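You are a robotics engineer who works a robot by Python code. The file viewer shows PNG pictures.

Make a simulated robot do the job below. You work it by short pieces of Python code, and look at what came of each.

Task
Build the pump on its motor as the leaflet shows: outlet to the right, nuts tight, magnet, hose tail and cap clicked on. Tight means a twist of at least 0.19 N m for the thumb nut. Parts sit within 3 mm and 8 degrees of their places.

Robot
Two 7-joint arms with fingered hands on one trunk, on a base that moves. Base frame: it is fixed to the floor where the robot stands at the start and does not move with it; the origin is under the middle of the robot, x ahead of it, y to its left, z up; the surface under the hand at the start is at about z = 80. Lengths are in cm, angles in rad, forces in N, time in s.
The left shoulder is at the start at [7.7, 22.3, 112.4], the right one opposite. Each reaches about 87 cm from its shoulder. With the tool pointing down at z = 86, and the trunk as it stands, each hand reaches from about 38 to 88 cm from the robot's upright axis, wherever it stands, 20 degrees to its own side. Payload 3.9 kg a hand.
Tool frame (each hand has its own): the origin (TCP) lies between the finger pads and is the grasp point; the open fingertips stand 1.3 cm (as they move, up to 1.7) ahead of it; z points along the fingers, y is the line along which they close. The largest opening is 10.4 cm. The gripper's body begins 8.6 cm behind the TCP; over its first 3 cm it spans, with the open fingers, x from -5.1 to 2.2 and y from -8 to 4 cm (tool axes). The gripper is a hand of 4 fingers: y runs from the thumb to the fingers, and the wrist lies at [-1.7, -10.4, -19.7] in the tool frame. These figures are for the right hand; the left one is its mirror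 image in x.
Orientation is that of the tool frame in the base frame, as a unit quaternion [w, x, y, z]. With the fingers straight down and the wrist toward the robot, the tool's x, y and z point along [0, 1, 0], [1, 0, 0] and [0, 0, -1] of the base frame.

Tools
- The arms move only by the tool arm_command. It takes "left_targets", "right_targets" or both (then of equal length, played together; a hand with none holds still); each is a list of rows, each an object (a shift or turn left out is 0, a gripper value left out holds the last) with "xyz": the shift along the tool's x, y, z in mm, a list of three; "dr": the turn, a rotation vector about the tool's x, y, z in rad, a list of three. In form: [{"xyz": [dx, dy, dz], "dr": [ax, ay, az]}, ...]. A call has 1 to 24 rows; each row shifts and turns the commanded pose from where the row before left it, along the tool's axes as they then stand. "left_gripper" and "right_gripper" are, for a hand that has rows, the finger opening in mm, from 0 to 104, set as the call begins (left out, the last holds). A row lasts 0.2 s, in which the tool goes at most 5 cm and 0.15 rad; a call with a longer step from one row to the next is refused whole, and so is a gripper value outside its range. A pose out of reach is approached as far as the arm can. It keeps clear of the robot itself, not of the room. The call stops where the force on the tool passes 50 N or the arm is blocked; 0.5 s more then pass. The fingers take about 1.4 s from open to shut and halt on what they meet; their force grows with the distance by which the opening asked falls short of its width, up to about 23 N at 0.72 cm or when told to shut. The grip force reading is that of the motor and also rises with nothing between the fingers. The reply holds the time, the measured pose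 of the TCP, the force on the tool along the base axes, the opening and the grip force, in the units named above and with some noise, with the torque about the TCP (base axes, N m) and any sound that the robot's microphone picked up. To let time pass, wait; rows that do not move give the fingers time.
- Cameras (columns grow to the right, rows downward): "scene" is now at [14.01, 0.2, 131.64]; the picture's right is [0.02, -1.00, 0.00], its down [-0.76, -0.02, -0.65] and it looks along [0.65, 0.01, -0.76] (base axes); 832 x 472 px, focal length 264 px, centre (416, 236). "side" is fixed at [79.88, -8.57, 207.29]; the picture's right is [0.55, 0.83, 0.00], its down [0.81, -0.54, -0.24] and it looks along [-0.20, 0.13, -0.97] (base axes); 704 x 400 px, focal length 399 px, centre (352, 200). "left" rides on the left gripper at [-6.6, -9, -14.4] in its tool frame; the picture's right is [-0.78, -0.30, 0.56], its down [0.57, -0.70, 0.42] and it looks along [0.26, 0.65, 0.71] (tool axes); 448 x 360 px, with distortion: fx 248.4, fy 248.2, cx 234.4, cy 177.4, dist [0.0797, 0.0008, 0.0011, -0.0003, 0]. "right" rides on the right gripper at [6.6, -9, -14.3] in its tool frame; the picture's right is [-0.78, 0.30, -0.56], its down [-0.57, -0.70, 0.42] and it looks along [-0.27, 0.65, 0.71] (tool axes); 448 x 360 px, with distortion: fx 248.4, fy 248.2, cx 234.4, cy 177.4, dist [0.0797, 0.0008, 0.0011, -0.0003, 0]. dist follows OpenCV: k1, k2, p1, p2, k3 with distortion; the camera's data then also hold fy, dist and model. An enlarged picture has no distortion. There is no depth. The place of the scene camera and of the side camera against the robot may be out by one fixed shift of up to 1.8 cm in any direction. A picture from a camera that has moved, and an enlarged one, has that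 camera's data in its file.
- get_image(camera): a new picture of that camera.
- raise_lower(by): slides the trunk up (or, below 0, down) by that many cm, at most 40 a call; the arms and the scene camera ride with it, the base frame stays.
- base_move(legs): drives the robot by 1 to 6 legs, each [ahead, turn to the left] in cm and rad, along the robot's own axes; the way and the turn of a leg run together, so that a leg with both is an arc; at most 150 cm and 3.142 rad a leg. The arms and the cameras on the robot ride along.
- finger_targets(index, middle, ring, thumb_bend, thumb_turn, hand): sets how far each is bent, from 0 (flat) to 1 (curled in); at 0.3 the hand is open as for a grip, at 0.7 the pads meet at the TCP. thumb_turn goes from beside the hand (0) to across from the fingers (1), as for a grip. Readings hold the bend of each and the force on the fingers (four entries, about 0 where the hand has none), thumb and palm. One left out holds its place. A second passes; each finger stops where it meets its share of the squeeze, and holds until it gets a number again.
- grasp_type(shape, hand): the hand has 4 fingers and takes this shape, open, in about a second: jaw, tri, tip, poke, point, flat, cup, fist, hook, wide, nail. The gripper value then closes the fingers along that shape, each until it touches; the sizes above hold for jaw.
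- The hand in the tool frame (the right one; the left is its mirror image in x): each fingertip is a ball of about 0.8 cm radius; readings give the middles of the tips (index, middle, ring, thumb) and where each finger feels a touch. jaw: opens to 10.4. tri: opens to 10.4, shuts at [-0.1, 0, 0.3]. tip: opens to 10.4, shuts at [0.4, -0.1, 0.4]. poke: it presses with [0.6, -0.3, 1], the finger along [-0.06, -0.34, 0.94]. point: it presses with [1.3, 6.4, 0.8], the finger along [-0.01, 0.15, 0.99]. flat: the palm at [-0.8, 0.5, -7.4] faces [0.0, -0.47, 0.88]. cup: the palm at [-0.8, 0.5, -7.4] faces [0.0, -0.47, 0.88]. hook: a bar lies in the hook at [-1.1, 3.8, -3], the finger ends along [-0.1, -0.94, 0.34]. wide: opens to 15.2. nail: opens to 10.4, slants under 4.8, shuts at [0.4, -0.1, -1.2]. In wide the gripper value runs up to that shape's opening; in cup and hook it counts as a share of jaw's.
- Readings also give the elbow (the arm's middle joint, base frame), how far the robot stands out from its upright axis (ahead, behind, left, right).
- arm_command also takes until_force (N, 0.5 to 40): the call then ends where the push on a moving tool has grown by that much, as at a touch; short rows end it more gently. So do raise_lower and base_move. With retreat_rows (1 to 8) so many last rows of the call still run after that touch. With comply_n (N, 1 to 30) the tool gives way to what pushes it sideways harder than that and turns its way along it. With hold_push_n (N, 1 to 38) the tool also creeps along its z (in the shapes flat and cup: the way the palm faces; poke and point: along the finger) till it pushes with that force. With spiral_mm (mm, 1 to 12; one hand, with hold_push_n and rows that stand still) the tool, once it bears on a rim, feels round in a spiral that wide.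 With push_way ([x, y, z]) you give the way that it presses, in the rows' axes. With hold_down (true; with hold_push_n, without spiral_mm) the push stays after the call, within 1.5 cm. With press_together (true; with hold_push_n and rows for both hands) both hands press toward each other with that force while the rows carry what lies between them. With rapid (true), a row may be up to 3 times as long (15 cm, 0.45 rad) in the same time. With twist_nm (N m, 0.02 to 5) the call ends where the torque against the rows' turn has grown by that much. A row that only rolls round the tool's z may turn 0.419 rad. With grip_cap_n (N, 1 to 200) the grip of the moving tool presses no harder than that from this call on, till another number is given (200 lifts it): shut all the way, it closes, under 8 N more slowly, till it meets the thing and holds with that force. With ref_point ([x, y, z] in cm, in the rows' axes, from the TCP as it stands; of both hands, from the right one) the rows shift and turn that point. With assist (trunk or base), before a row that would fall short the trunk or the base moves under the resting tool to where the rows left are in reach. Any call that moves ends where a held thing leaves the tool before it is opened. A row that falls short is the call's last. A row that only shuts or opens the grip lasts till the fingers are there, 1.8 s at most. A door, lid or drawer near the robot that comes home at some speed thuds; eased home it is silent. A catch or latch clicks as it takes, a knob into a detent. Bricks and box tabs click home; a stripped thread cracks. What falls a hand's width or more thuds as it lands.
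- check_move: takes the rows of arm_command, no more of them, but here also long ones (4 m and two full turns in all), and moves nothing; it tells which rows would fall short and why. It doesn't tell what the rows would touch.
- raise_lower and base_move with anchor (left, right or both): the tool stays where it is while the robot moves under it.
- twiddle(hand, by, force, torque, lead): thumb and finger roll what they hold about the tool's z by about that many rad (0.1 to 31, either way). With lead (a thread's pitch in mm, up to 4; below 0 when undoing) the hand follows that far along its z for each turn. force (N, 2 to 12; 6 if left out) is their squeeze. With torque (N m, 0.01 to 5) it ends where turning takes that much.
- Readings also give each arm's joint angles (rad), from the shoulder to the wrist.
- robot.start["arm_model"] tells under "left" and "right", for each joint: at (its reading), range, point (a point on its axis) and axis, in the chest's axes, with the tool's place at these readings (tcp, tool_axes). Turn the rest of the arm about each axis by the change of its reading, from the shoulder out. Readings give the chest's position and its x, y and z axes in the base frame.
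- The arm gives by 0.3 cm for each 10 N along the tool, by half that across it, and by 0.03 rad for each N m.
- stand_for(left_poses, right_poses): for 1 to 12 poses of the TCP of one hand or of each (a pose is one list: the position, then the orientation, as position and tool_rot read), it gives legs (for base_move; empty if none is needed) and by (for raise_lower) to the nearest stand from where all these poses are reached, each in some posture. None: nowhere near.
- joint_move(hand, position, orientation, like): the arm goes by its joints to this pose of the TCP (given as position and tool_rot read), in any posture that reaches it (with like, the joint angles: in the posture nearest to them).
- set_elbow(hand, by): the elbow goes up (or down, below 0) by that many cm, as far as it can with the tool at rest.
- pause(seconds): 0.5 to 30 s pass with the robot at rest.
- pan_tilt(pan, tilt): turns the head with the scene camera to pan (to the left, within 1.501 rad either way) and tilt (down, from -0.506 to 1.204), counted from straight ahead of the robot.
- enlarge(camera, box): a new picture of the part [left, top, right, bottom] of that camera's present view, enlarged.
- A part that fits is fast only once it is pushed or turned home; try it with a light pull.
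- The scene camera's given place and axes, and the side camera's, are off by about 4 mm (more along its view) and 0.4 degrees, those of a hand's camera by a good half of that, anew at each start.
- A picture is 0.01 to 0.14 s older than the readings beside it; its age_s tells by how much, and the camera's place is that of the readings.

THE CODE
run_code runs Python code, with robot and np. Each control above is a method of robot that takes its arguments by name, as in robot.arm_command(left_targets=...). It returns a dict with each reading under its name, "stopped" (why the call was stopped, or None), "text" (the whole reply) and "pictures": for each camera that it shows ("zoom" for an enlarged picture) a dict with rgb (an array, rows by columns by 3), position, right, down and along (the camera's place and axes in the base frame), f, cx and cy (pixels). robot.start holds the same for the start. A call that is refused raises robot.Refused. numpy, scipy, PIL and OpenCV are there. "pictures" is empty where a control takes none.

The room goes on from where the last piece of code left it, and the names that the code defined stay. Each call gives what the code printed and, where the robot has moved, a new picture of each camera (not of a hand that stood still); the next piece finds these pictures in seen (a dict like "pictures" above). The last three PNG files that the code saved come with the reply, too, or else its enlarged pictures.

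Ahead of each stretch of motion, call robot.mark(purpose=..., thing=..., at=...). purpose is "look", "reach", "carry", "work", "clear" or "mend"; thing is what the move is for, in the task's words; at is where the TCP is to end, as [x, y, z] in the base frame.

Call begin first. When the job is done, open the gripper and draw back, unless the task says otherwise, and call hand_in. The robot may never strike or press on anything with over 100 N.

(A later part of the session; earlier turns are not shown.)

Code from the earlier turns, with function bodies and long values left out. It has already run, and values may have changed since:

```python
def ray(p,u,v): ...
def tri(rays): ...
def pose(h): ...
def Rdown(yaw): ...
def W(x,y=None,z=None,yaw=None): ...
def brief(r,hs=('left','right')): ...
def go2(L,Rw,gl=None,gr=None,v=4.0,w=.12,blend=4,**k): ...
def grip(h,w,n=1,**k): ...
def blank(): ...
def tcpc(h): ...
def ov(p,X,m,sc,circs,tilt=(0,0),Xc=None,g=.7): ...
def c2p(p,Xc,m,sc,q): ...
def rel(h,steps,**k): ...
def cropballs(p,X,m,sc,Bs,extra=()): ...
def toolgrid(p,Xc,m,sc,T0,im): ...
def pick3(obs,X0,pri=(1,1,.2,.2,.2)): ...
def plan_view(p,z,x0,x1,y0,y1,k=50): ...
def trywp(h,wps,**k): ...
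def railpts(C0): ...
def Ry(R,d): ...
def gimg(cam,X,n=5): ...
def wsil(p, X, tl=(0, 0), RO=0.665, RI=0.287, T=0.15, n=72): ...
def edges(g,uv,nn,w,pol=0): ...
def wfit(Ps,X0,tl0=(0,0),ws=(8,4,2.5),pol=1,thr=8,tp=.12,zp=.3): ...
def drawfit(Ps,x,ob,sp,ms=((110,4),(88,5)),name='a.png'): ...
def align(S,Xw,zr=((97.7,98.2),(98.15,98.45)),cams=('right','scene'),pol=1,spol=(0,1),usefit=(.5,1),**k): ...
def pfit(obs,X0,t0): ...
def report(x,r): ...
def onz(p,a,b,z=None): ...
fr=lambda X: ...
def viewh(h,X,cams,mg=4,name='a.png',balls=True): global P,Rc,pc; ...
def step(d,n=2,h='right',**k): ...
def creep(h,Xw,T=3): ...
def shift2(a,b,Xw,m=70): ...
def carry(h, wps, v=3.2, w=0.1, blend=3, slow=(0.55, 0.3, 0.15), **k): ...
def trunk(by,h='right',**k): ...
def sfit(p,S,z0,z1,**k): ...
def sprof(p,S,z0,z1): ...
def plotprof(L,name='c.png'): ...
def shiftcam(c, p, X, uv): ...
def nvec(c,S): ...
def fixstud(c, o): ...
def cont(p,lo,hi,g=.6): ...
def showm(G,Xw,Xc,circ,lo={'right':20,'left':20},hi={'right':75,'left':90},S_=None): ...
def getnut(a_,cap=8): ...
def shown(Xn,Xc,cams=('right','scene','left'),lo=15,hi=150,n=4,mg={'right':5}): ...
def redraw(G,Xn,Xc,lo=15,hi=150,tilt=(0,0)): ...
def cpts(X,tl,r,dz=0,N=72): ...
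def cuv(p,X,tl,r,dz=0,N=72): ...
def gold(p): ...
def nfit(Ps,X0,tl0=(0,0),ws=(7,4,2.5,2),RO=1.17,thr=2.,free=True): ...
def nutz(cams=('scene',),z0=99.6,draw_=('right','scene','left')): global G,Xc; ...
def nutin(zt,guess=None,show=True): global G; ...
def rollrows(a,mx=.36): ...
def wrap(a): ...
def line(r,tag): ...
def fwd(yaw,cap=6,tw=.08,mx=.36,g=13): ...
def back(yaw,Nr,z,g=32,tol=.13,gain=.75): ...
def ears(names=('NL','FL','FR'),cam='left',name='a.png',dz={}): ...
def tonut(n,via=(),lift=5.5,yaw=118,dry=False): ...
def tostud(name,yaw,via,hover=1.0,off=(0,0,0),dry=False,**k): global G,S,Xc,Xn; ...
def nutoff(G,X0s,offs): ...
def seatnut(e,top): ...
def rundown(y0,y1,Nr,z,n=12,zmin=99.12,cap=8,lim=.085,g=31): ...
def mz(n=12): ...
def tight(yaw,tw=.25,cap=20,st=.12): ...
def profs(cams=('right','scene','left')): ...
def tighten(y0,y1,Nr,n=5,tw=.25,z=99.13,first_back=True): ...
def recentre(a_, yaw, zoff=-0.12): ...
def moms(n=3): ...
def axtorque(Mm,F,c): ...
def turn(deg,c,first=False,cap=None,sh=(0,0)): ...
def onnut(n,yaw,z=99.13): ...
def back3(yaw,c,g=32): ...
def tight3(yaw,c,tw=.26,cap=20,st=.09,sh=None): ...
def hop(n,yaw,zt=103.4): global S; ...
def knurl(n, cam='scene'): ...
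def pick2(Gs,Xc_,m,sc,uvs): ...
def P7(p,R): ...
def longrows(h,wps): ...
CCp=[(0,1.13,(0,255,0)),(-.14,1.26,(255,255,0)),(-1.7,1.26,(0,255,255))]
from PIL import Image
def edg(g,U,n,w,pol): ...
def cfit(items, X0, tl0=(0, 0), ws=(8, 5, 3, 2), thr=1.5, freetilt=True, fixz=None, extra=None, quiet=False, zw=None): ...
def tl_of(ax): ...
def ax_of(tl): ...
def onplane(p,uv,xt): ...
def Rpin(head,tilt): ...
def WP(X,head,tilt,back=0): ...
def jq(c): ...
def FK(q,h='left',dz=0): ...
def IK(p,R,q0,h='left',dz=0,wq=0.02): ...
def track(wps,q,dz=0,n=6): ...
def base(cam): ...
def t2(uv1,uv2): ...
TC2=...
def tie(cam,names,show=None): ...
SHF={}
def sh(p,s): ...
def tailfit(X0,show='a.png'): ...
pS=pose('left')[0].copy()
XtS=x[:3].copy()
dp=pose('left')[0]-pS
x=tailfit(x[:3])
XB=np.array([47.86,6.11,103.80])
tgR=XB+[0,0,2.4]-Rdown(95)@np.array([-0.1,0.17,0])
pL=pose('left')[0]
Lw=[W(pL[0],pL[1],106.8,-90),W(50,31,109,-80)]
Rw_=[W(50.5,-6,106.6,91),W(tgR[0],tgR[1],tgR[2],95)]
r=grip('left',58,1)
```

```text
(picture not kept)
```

```python
robot.mark(purpose='carry',thing='red cap',at=[float(v) for v in tgR])
pL=pose('left')[0]
Lw=[W(pL[0],pL[1],107.2,-90),W(50,31,109,-80)]
r=go2(Lw,Rw_,v=2.6,w=0.08,blend=1.5)
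brief(r)
SHF['scene'],i1=tie('scene',['NL','NR'])
p=seen['right']
Xv=XB+[0,0,1.2]
pc,Rc=tcpc('right'); Xc0=pc+Rc@np.array([-0.2,0.25,-0.28]); print(Xc0)
Q={c:gimg(c,Xv,3) for c in ('scene','right')}
ims=[ov(Q[c],Xc0,m,sc,CCp,Xc=Xv) for c,m,sc in [('scene',160,2.8),('right',224,2)]]
Image.fromarray(np.hstack(ims)).save('a.png')
```

```text
t 1168.0 stopped None ["left joints allow a turn about the tool's z of: [0.524, -0.873]", "right joints allow a turn about the tool's z of: [0.349, -3.142]"] chest [13.77, 0.15, 110.83]
left [ 50.14  31.12 109.06] yaw -80.36 z-ax [-0.     0.002] F [0.0, 0.7, 0.3] M [-0.02, 0.0, -0.01] w 5.92 gf 0.0 [0.1, 0.1, 0.1, 0.0, 0.1, 0.0]
   tips [[-1.06, 3.61, 0.36], [1.16, 3.67, 0.34], [3.05, -0.66, -5.42], [0.15, -3.84, 0.36]] bend [0.48, 0.48, 0.95, 0.47, 1.0] q [-0.08, 1.52, 0.53, 1.86, -0.91, 1.69, 2.17] []
right [ 47.78   6.15 106.3 ] yaw 95.04 z-ax [0.002 0.002] F [0.5, -0.2, -0.4] M [0.0, -0.02, 0.01] w 1.75 gf 9.4 [3.7, 4.2, 0.0, 0.1, 6.7, 0.0]
   tips [[0.79, 1.76, 0.42], [-1.03, 1.54, 0.31], [-3.04, -0.51, -6.33], [0.05, -1.69, 0.23]] bend [0.63, 0.65, 1.0, 0.63, 1.0] q [1.83, 1.15, -1.18, 2.35, 2.15, -0.9, -0.07] [('right_touch', [[0.52, 1.17, 0.34], [-0.78, 1.19, 0.19], None, [-0.06, -1.01, 0.22]])]
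t 1168.0 stopped None ["left joints allow a turn about the tool's z of: [0.524, -0.873]", "right joints allow a turn about the tool's z of: [0.349, -3.142]"] chest [13.77, 0.15, 110.83]
left [ 50.14  31.12 109.06] yaw -80.36 z-ax [-0.     0.002] F [0.0, 0.7, 0.3] M [-0.02, 0.0, -0.01] w 5.92 gf 0.0 [0.1, 0.1, 0.1, 0.0, 0.1, 0.0]
   tips [[-1.06, 3.61, 0.36], [1.16, 3.67, 0.34], [3.05, -0.66, -5.42], [0.15, -3.84, 0.36]] bend [0.48, 0.48, 0.95, 0.47, 1.0] q [-0.08, 1.52, 0.53, 1.86, -0.91, 1.69, 2.17] []
right [ 47.78   6.15 106.3 ] yaw 95.04 z-ax [0.002 0.002] F [0.5, -0.2, -0.4] M [0.0, -0.02, 0.01] w 1.75 gf 9.4 [3.7, 4.2, 0.0, 0.1, 6.7, 0.0]
   tips [[0.79, 1.76, 0.42], [-1.03, 1.54, 0.31], [-3.04, -0.51, -6.33], [0.05, -1.69, 0.23]] bend [0.63, 0.65, 1.0, 0.63, 1.0] q [1.83, 1.15, -1.18, 2.35, 2.15, -0.9, -0.07] [('right_touch', [[0.52, 1.17, 0.34], [-0.78, 1.19, 0.19], None, [-0.06, -1.01, 0.22]])]
scene NL seen-true [0.02 0.01 0.  ]
scene NR seen-true [0.025 0.013 0.   ]
scene shift [-0.022 -0.011  0.001] res 0.002
[ 47.928   6.358 106.662]
at 1168 s; pictures: scene, right, left, side, a.png
```

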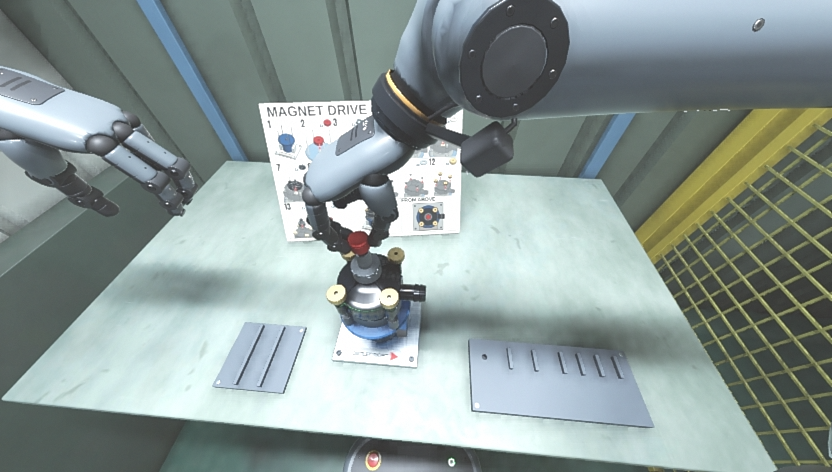

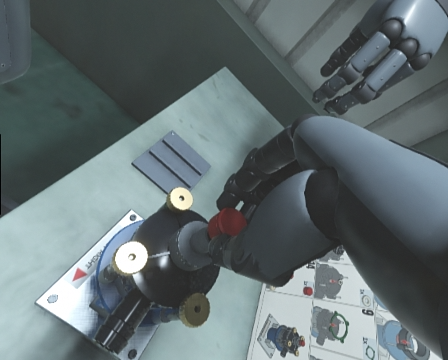

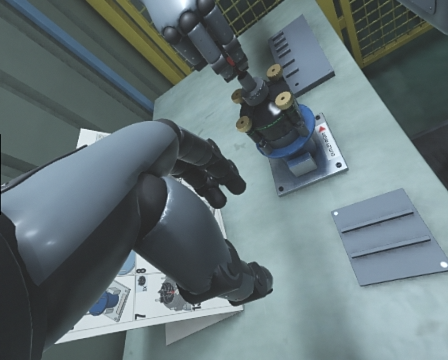

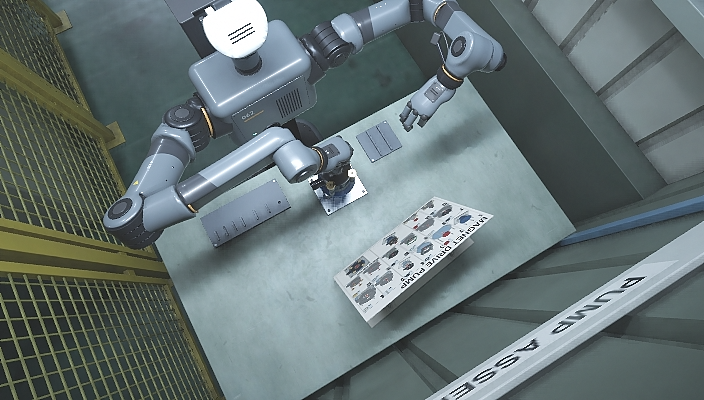

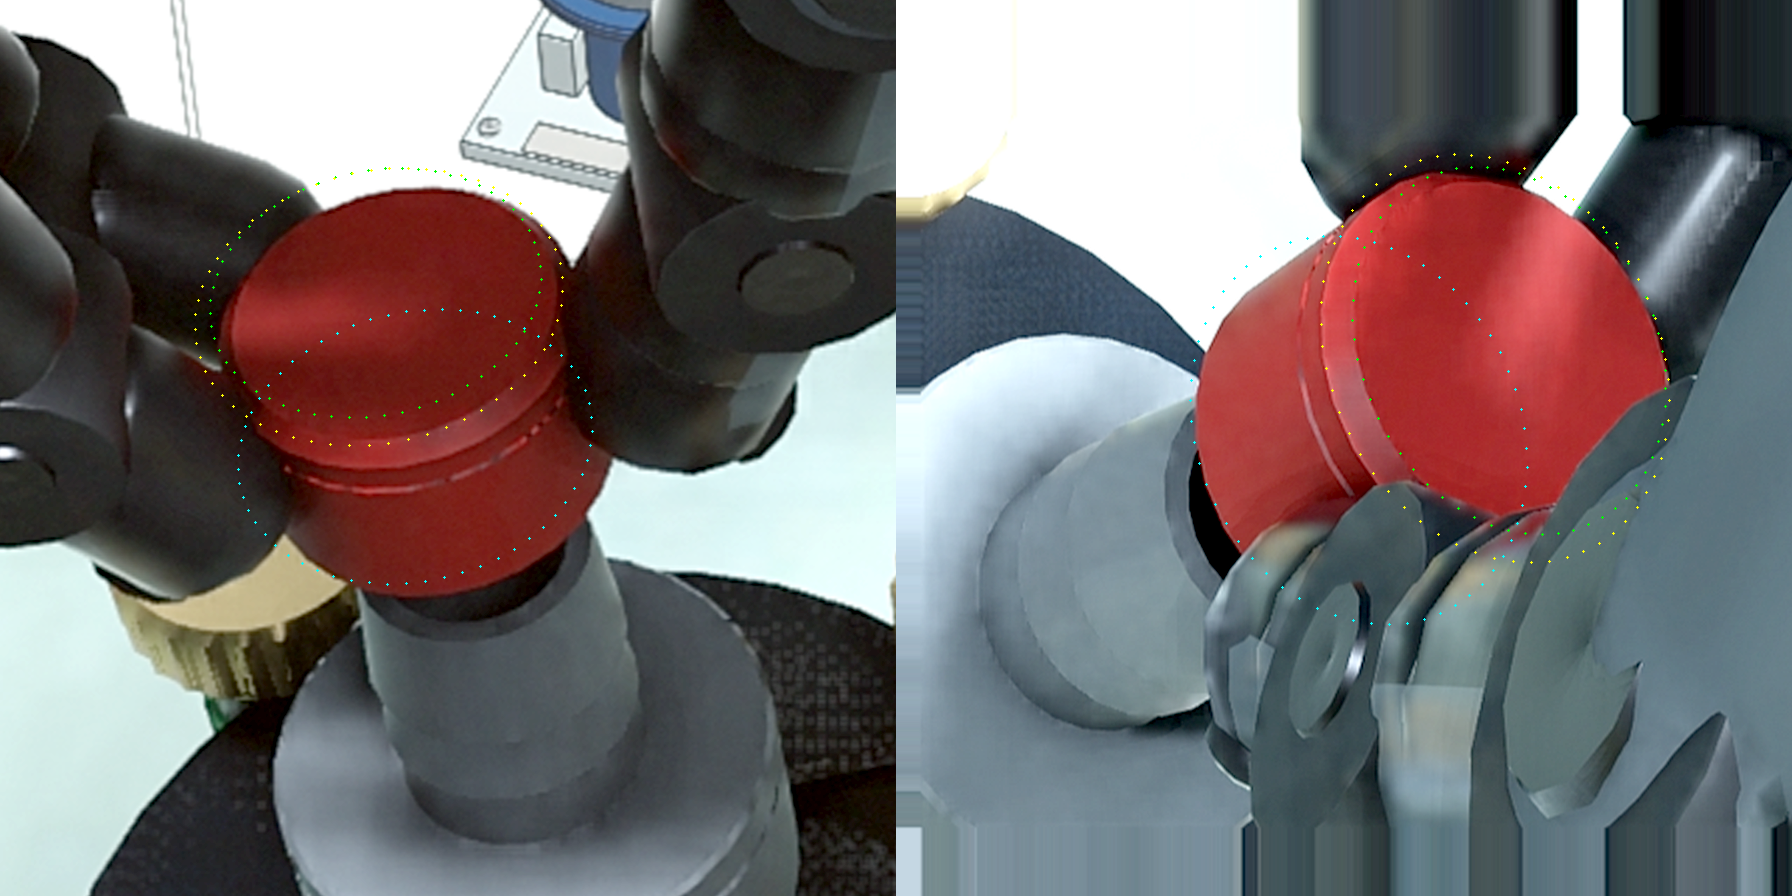

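```python
SHF['right'],i2=tie('right',['NL','NR','FR']); SHF['left'],i3=tie('left',['NL','FL'])
Xv=XB+[0,0,1.7]
Q={c:sh(gimg(c,Xv,4),SHF[c]) for c in ('scene','right','left')}
# first guess from the earlier picture
Qo={c:sh(gimg(c,XB+[0,0,1.2],1),SHF[c]) for c in ('scene','right')}
Qn={c:gimg(c,XB+[0,0,1.2],1) for c in ('scene','right')}
X1,e=tri([ray(Qo['scene'],*c2p(Qn['scene'],XB+[0,0,1.2],160,2.8,(395,314))),ray(Qo['right'],*c2p(Qn['right'],XB+[0,0,1.2],224,2,(1510-896,352)))]); print(X1,e)
CC2=[(0,1.1,(0,255,0)),(-0.12,1.2,(255,255,0)),(-1.62,1.2,(0,255,255))]
def ov2(p,Xa,ca,Xb_,cb,m,sc,Xc,tl=(0,0)):
    a=ov(p,Xa,m,sc,ca,tilt=tl,Xc=Xc); b=ov(p,Xb_,m,sc,cb,Xc=Xc); c=ov(p,Xb_,m,sc,[],Xc=Xc)
    k=(b!=c).any(2); a=a.copy(); a[k]=b[k]; return a
ims=[ov2(Q[c],X1,CC2,XB,TC2,m,sc,Xv) for c,m,sc in [('scene',160,2.8),('right',224,2)]]
Image.fromarray(np.hstack(ims)).save('a.png')
Image.fromarray(ov2(Q['left'],X1,CC2,XB,TC2,140,3,XB)).save('b.png')
```

```text
right NL seen-true [0.176 0.131 0.   ]
right NR seen-true [0.167 0.076 0.   ]
right FR seen-true [0.209 0.062 0.   ]
right shift [-0.153 -0.033 -0.137] res 0.01
left NL seen-true [-0.093 -0.11   0.   ]
left FL seen-true [-0.069 -0.144  0.   ]
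left shift [ 0.096  0.053 -0.061] res 0.011
[ 47.721   6.194 106.632] [np.float64(0.0026976884634543246), np.float64(0.002697688463437061)]
at 1168 s; pictures: a.png, b.png
```

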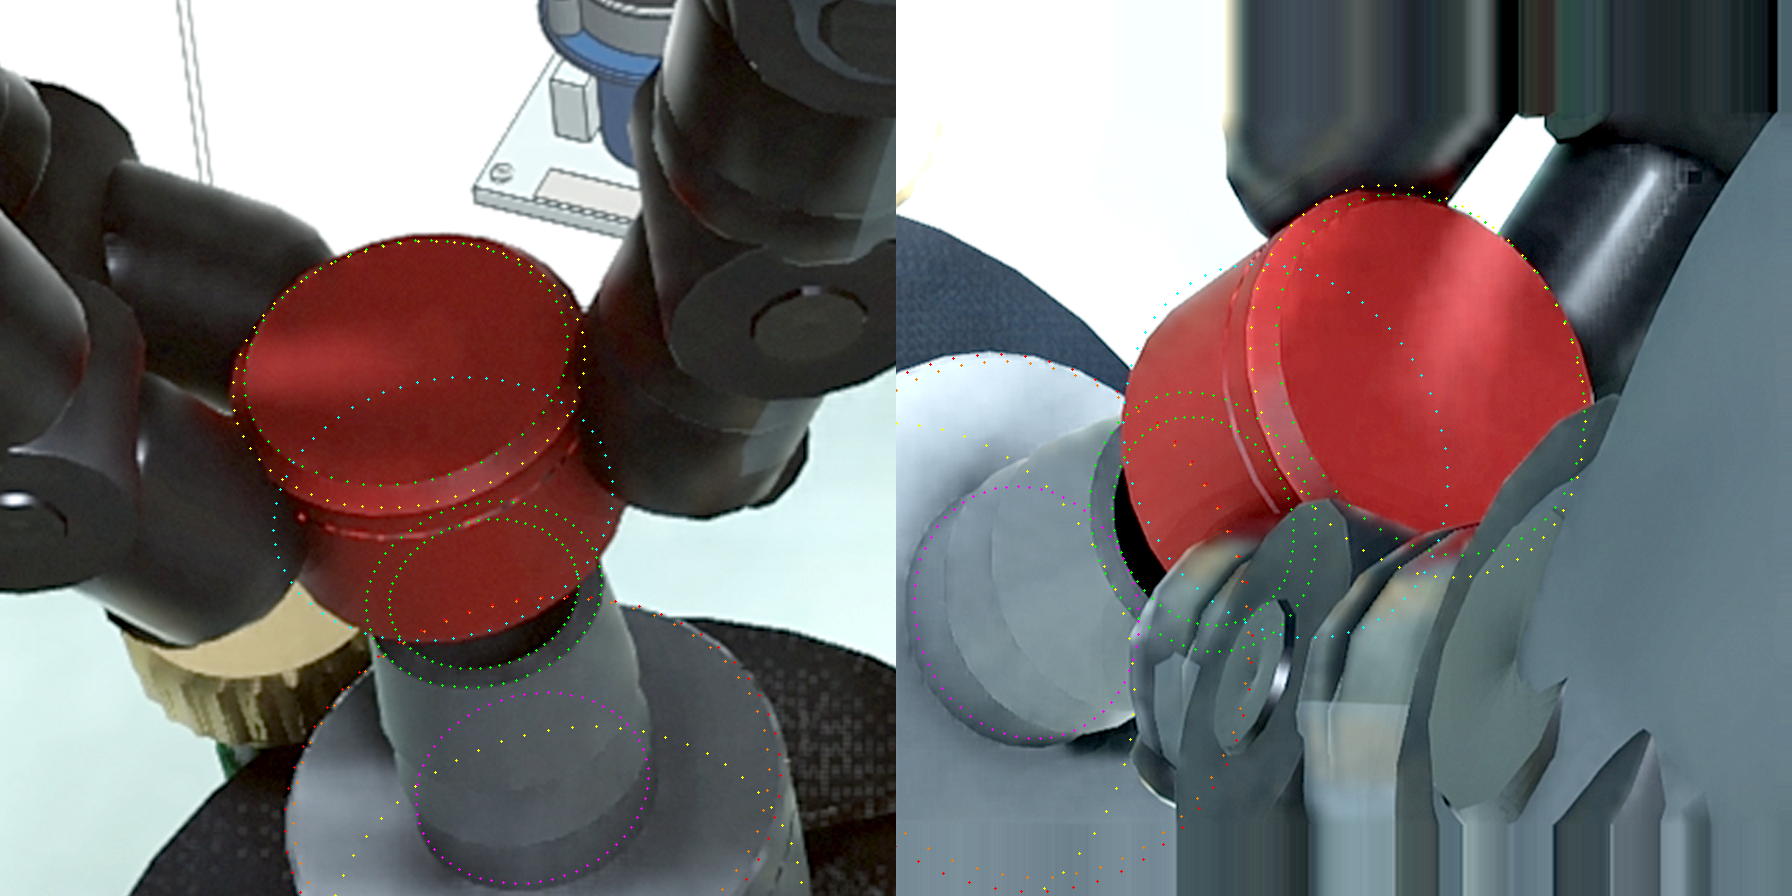

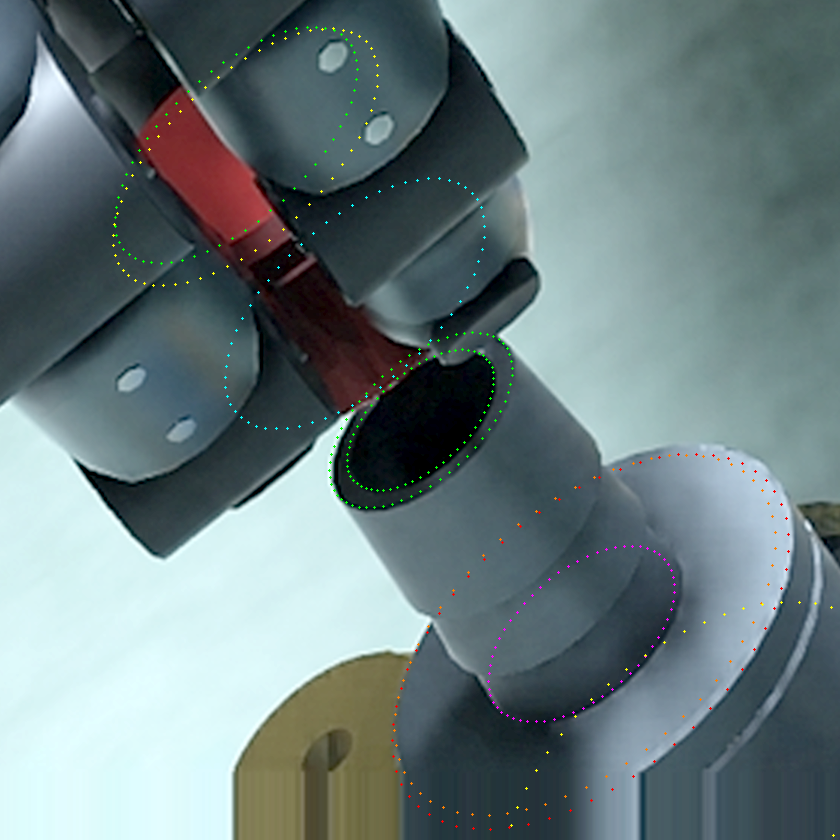

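```python
def red(p):
    q=dict(p); a=p['raw'].astype(float); 
    q['raw']=200*np.clip((a[...,0]-0.5*(a[...,1]+a[...,2]))/(a.sum(2)+25),0,1); return q
def rch(p):
    q=dict(p); q['raw']=p['raw'].astype(float)[...,0]*3; return q
def capfit(Q,X1,RB=1.2,HB=1.62,RT=1.1,show='a.png',Xv=None,tl0=(0,0)):
    it=[(red(Q['scene']),0,RT,-1,(330,60)),(rch(Q['scene']),0,RT,0,(140,250)),(red(Q['scene']),-HB,RB,-1,(130,270)),
        (red(Q['right']),0,RT,-1,(20,90)),(rch(Q['right']),0,RT,0,(160,260)),(red(Q['right']),-HB,RB,-1,(160,255))]
    x=cfit(it,X1,tl0=tl0,ws=(7,5,3,2),thr=0.8)
    print('open end',x[:3]-1.7*ax_of(x[3:]))
    if show:
        CC2=[(0,RT,(0,255,0)),(-0.12,RB,(255,255,0)),(-HB,RB,(0,255,255))]
        ims=[ov2(Q[c],x[:3],CC2,XB,TC2,m,sc,Xv,tl=x[3:]) for c,m,sc in [('scene',160,2.8),('right',224,2)]]
        Image.fromarray(np.hstack(ims)).save(show)
    return x
for RB,HB in [(1.2,1.62),(1.22,1.6),(1.2,1.68)]:
    xc=capfit(Q,X1,RB,HB,Xv=Xv,show=None)
xc=capfit(Q,X1,1.2,1.62,Xv=Xv)
xb=cfit([(Q['left'],0,0.69,1,None),(Q['scene'],0,0.69,1,(130,260)),(Q['right'],0,0.69,1,(180,255))],XB,freetilt=False,ws=(5,3,2))
```

```text
X [ 47.754   6.215 106.616] tilt [-0.6 -1.3]
   scene 0 1.1 16 med -0.44 mad 0.44
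   scene 0 1.1 22 med 0.06 mad 0.34
   scene -1.62 1.2 5 med -0.45 mad 0.45
   right 0 1.1 10 med 0.1 mad 0.28
   right 0 1.1 19 med -0.09 mad 0.31
   right -1.62 1.2 6 med -0.51 mad 0.85
open end [ 47.791   6.198 104.916]
X [ 47.757   6.215 106.616] tilt [-0.8 -1.6]
   scene 0 1.1 16 med -0.3 mad 0.34
   scene 0 1.1 22 med 0.09 mad 0.33
   scene -1.6 1.22 4 med -0.49 mad 0.49
   right 0 1.1 12 med 0.01 mad 0.37
   right 0 1.1 17 med -0.27 mad 0.28
   right -1.6 1.22 5 med -0.35 mad 0.96
open end [ 47.806   6.193 104.917]
X [ 47.735   6.195 106.646] tilt [-2.  -1.4]
   scene 0 1.1 17 med -0.31 mad 0.31
   scene 0 1.1 22 med 0.02 mad 0.21
   scene -1.68 1.2 27 med -0.44 mad 0.44
   right 0 1.1 9 med -1.5 mad 1.5
   right 0 1.1 18 med -0.03 mad 0.55
   right -1.68 1.2 12 med -0.15 mad 0.47
open end [ 47.776   6.136 104.947]
X [ 47.754   6.215 106.616] tilt [-0.6 -1.3]
   scene 0 1.1 16 med -0.44 mad 0.44
   scene 0 1.1 22 med 0.06 mad 0.34
   scene -1.62 1.2 5 med -0.45 mad 0.45
   right 0 1.1 10 med 0.1 mad 0.28
   right 0 1.1 19 med -0.09 mad 0.31
   right -1.62 1.2 6 med -0.51 mad 0.85
open end [ 47.791   6.198 104.916]
X [ 47.861   6.12  103.789] tilt [-0.  0.]
   left 0 0.69 63 med -0.21 mad 0.22
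   scene 0 0.69 24 med 0.25 mad 0.27
   right 0 0.69 14 med 0.1 mad 0.5
at 1168 s; pictures: a.png
```

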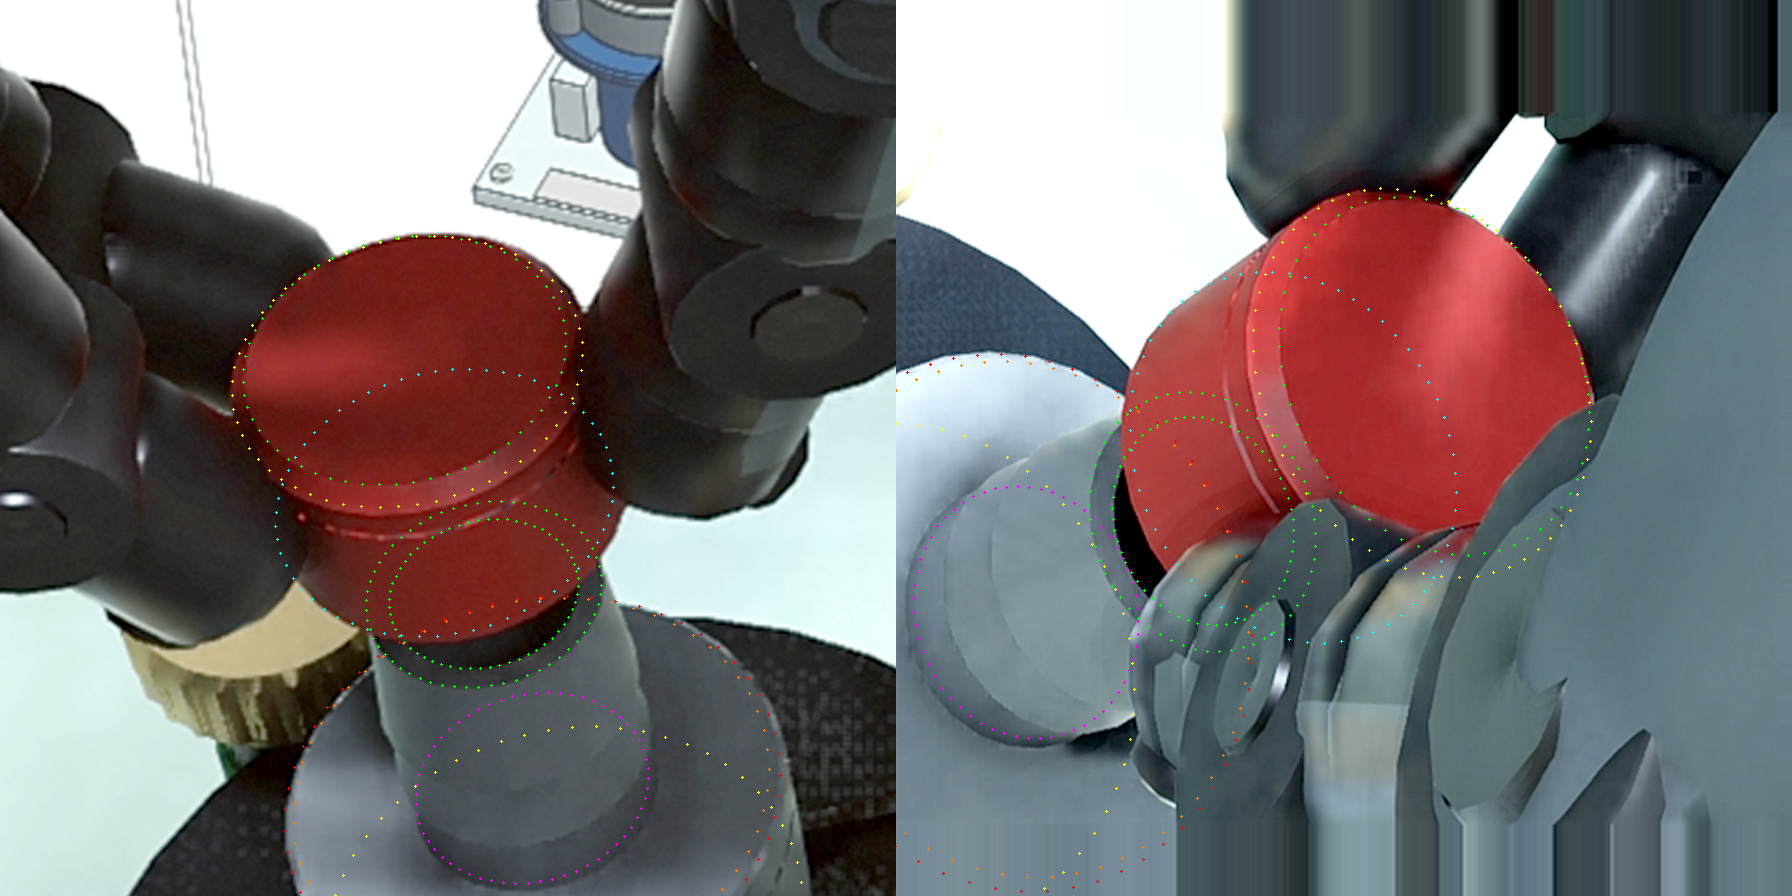

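```python
pS=pose('right')[0].copy(); XcS=np.array([47.735,6.195,106.64])
robot.mark(purpose='carry',thing='red cap',at=[float(v) for v in pS+[0.09,-0.03,-2.5]])
r=rel('right',[(0.09,-0.03,-0.4),(0,0,-0.35),(0,0,-0.3)]+[(0,0,-0.22)]*6,until_force=3.5)
brief(r,['right'])
dp=pose('right')[0]-pS; print(dp)
def capnow(X0,tl0=(-0.03,-0.02)):
    SHF['scene'],_=tie('scene',['NL','NR']); SHF['right'],_=tie('right',['NL','NR','FR'])
    Xv=X0-[0,0,1.1]
    Q={c:sh(gimg(c,Xv,3),SHF[c]) for c in ('scene','right')}
    it=[(red(Q['scene']),0,1.1,-1,(330,60)),(rch(Q['scene']),0,1.1,0,(140,250)),(red(Q['scene']),-1.68,1.2,-1,(130,270)),
        (red(Q['right']),0,1.1,-1,(20,90)),(rch(Q['right']),0,1.1,0,(160,260)),(red(Q['right']),-1.68,1.2,-1,(160,255))]
    x=cfit(it,X0,tl0=tl0,ws=(12,8,5,3,2),thr=0.8)
    print('open end',x[:3]-1.7*ax_of(x[3:]))
    CC2=[(0,1.1,(0,255,0)),(-0.12,1.2,(255,255,0)),(-1.68,1.2,(0,255,255))]
    ims=[ov2(Q[c],x[:3],CC2,XB,TC2[2:],m,sc,Xv,tl=x[3:]) for c,m,sc in [('scene',160,2.8),('right',224,2)]]
    Image.fromarray(np.hstack(ims)).save('a.png')
    return x
xc=capnow(XcS+dp)
```

```text
t 1170.1 stopped None ["right joints allow a turn about the tool's z of: [0.349, -3.142]"] chest [13.77, 0.15, 110.83]
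right [ 47.87   5.88 103.92] yaw 95.04 z-ax [0.002 0.004] F [0.4, 1.8, -0.8] M [-0.02, -0.01, 0.01] w 1.74 gf 9.4 [4.2, 5.0, 0.0, 0.0, 6.2, 0.0]
   tips [[0.79, 1.76, 0.42], [-1.05, 1.55, 0.33], [-3.04, -0.51, -6.33], [0.07, -1.55, 0.21]] bend [0.63, 0.64, 1.0, 0.63, 1.0] q [1.8, 1.15, -1.22, 2.38, 2.08, -0.86, -0.06] [('right_touch', [[0.54, 1.33, 0.33], [-0.79, 1.19, 0.3], None, [0.07, -1.0, 0.05]])]
t 1170.1 stopped None ["right joints allow a turn about the tool's z of: [0.349, -3.142]"] chest [13.77, 0.15, 110.83]
right [ 47.87   5.88 103.92] yaw 95.04 z-ax [0.002 0.004] F [0.4, 1.8, -0.8] M [-0.02, -0.01, 0.01] w 1.74 gf 9.4 [4.2, 5.0, 0.0, 0.0, 6.2, 0.0]
   tips [[0.79, 1.76, 0.42], [-1.05, 1.55, 0.33], [-3.04, -0.51, -6.33], [0.07, -1.55, 0.21]] bend [0.63, 0.64, 1.0, 0.63, 1.0] q [1.8, 1.15, -1.22, 2.38, 2.08, -0.86, -0.06] [('right_touch', [[0.54, 1.33, 0.33], [-0.79, 1.19, 0.3], None, [0.07, -1.0, 0.05]])]
[ 0.09 -0.27 -2.38]
scene NL seen-true [0.011 0.02  0.   ]
scene NR seen-true [0.014 0.023 0.   ]
scene shift [-0.014 -0.022  0.002] res 0.001
right NL seen-true [-0.012 -0.056  0.   ]
right NR seen-true [-0.    -0.067  0.   ]
right FR seen-true [-0.005 -0.06   0.   ]
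right shift [ 0.007  0.063 -0.006] res 0.006
X [ 47.642   5.923 104.496] tilt [ 3.9 -6.4]
   scene 0 1.1 15 med -0.18 mad 0.18
   scene 0 1.1 17 med 0.01 mad 0.29
   scene -1.68 1.2 22 med -0.31 mad 0.45
   right 0 1.1 8 med 0.37 mad 0.49
   right 0 1.1 17 med -0.21 mad 0.47
   right -1.68 1.2 19 med -0.0 mad 0.3
open end [ 47.831   6.038 102.811]
at 1170 s; pictures: scene, right, side, a.png
```

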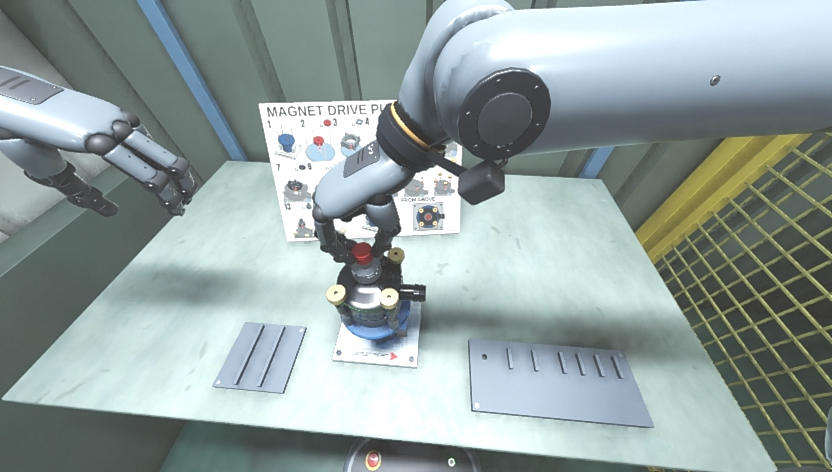

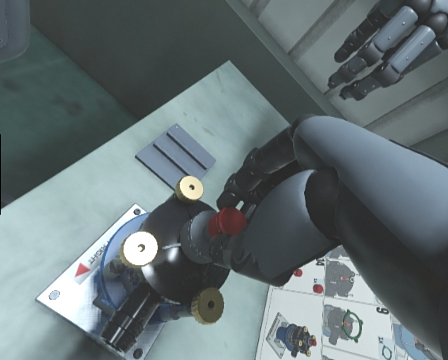

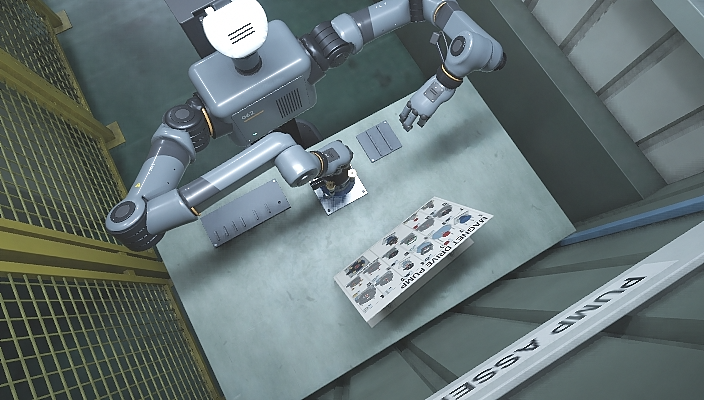

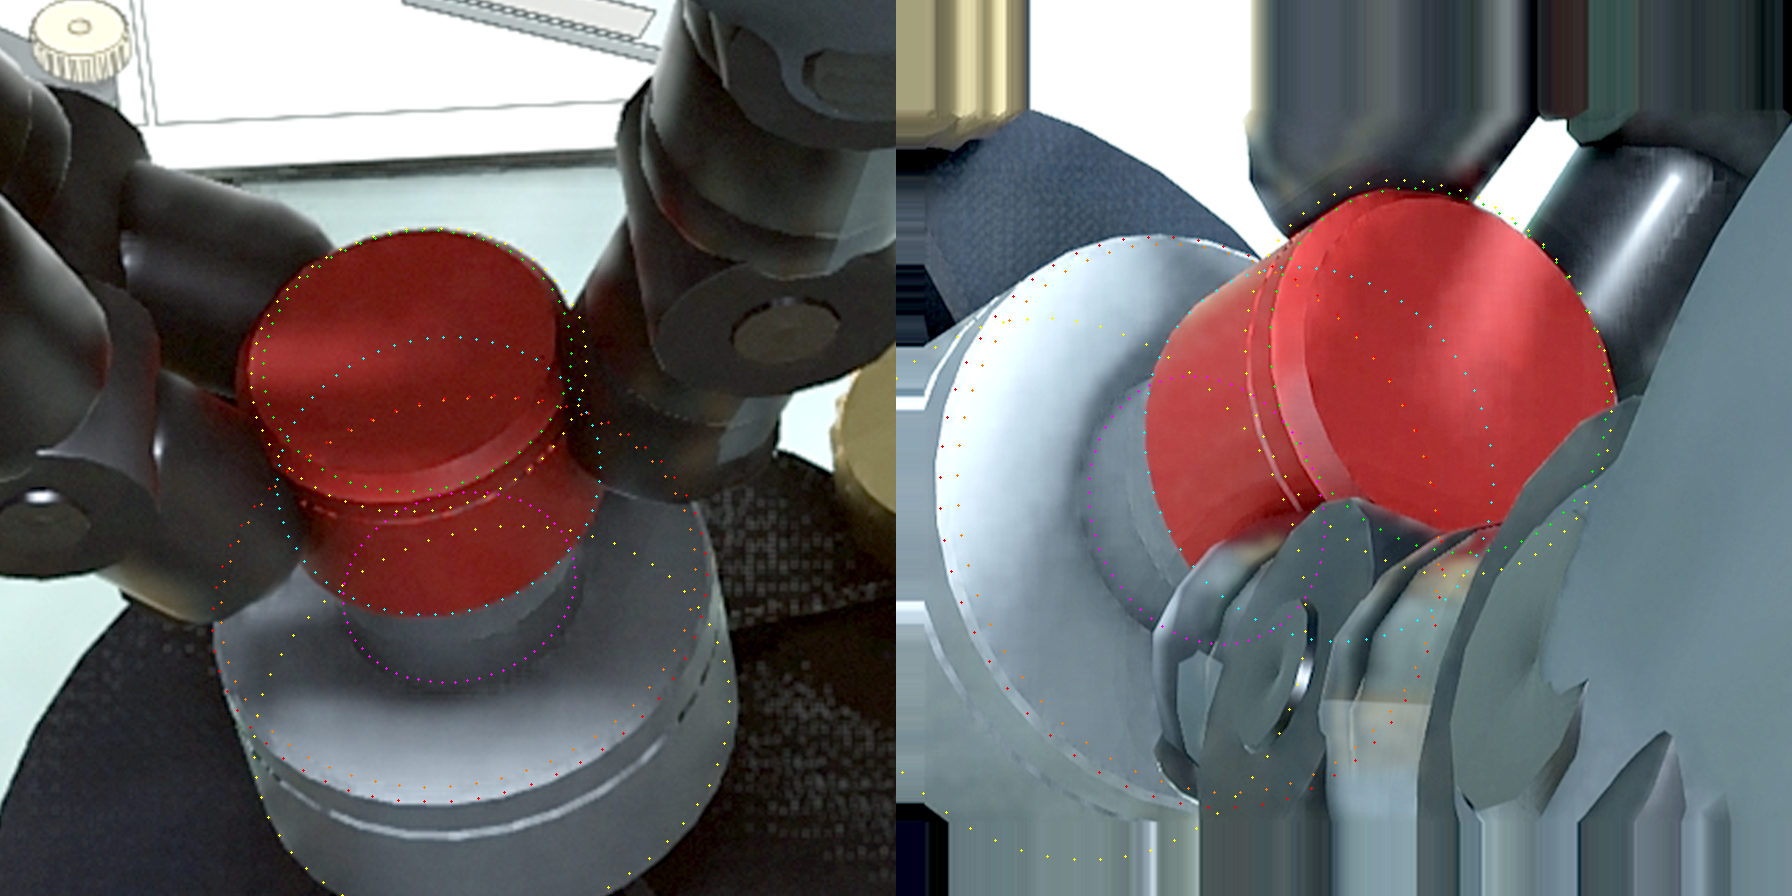

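```python
Xv=XcS+dp-[0,0,1.1]
Q={c:sh(gimg(c,Xv,1),SHF[c]) for c in ('scene','right')}
X1,e=tri([ray(Q['scene'],*c2p(Q['scene'],Xv,160,2.8,(401,350))),ray(Q['right'],*c2p(Q['right'],Xv,224,2,(562,365)))]); print(X1,e)
robot.mark(purpose='work',thing='red cap',at=[47.9,6.0,103.5])
r=grip('right',6,1,grip_cap_n=15)
brief(r,['right'])
pS=pose('right')[0].copy()
r=rel('right',[(0.03,0.12,-0.15)]+[(0,0,-0.16)]*6,until_force=18)
brief(r,['right'])
dp=pose('right')[0]-pS; print(dp)
def capnow(X0,tl0=(0,0)):
    SHF['scene'],_=tie('scene',['NL','NR']); SHF['right'],_=tie('right',['NL','NR','FR'])
    Xv=X0-[0,0,1.1]
    Q={c:sh(gimg(c,Xv,3),SHF[c]) for c in ('scene','right')}
    CC2=[(0,1.1,(0,255,0)),(-0.12,1.2,(255,255,0)),(-1.68,1.2,(0,255,255))]
    ims=[ov2(Q[c],X0,CC2,XB,TC2[2:],m,sc,Xv) for c,m,sc in [('scene',160,2.8),('right',224,2)]]
    Image.fromarray(np.hstack(ims)).save('a.png')
    return Q,Xv
Q,Xv=capnow(np.r_[XB[:2],104.05])
```

```text
[ 47.778   6.075 104.399] [np.float64(0.011990148961892079), np.float64(0.011990148961889147)]
t 1170.6 stopped None ["right joints allow a turn about the tool's z of: [0.349, -3.142]"] chest [13.77, 0.15, 110.83]
right [ 47.87   5.88 103.91] yaw 95.04 z-ax [0.002 0.004] F [0.5, 3.2, -0.1] M [0.03, 0.0, -0.01] w 1.78 gf 14.7 [7.5, 7.7, 0.0, 0.0, 11.6, 0.0]
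   tips [[0.79, 1.76, 0.42], [-1.05, 1.55, 0.33], [-3.04, -0.51, -6.33], [-0.03, -1.52, 0.29]] bend [0.63, 0.65, 1.0, 0.63, 1.0] q [1.8, 1.15, -1.22, 2.38, 2.08, -0.86, -0.06] [('right_mean force', [0.19, 1.73, 0.17]), ('right_touch', [[0.47, 1.24, 0.27], [-0.72, 1.2, 0.48], None, [0.01, -1.05, 0.1]])]
t 1170.6 stopped None ["right joints allow a turn about the tool's z of: [0.349, -3.142]"] chest [13.77, 0.15, 110.83]
right [ 47.87   5.88 103.91] yaw 95.04 z-ax [0.002 0.004] F [0.5, 3.2, -0.1] M [0.03, 0.0, -0.01] w 1.78 gf 14.7 [7.5, 7.7, 0.0, 0.0, 11.6, 0.0]
   tips [[0.79, 1.76, 0.42], [-1.05, 1.55, 0.33], [-3.04, -0.51, -6.33], [-0.03, -1.52, 0.29]] bend [0.63, 0.65, 1.0, 0.63, 1.0] q [1.8, 1.15, -1.22, 2.38, 2.08, -0.86, -0.06] [('right_mean force', [0.19, 1.73, 0.17]), ('right_touch', [[0.47, 1.24, 0.27], [-0.72, 1.2, 0.48], None, [0.01, -1.05, 0.1]])]
t 1172.4 stopped None ["right joints allow a turn about the tool's z of: [0.175, -3.142]", 'heard: snap'] chest [13.59, -0.01, 110.87]
right [ 47.89   6.13 103.59] yaw 94.82 z-ax [0.008 0.01 ] F [-1.0, -1.4, 15.9] M [0.06, -0.03, -0.02] w 1.71 gf 14.4 [8.4, 9.2, 0.1, 0.0, 16.2, 0.1]
   tips [[0.89, 1.58, 0.35], [-1.12, 1.44, 0.3], [-3.04, -0.51, -6.33], [0.02, -1.59, 0.32]] bend [0.65, 0.66, 1.0, 0.64, 1.0] q [1.81, 1.14, -1.25, 2.38, 2.07, -0.83, -0.06] [('right_touch', [[0.49, 1.21, 0.24], [-0.74, 1.07, 0.54], None, [-0.14, -0.95, 0.3]])]
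t 1172.4 stopped None ["right joints allow a turn about the tool's z of: [0.175, -3.142]", 'heard: snap'] chest [13.59, -0.01, 110.87]
right [ 47.89   6.13 103.59] yaw 94.82 z-ax [0.008 0.01 ] F [-1.0, -1.4, 15.9] M [0.06, -0.03, -0.02] w 1.71 gf 14.4 [8.4, 9.2, 0.1, 0.0, 16.2, 0.1]
   tips [[0.89, 1.58, 0.35], [-1.12, 1.44, 0.3], [-3.04, -0.51, -6.33], [0.02, -1.59, 0.32]] bend [0.65, 0.66, 1.0, 0.64, 1.0] q [1.81, 1.14, -1.25, 2.38, 2.07, -0.83, -0.06] [('right_touch', [[0.49, 1.21, 0.24], [-0.74, 1.07, 0.54], None, [-0.14, -0.95, 0.3]])]
[ 0.02  0.25 -0.32]
scene NL seen-true [-0.001  0.004  0.   ]
scene NR seen-true [0.003 0.014 0.   ]
scene shift [-0.011 -0.013  0.018] res 0.003
right NL seen-true [0.085 0.017 0.   ]
right NR seen-true [ 0.085 -0.016  0.   ]
right FR seen-true [ 0.095 -0.018  0.   ]
right shift [-0.076  0.03  -0.051] res 0.008
at 1172 s; pictures: scene, right, side, a.png
```

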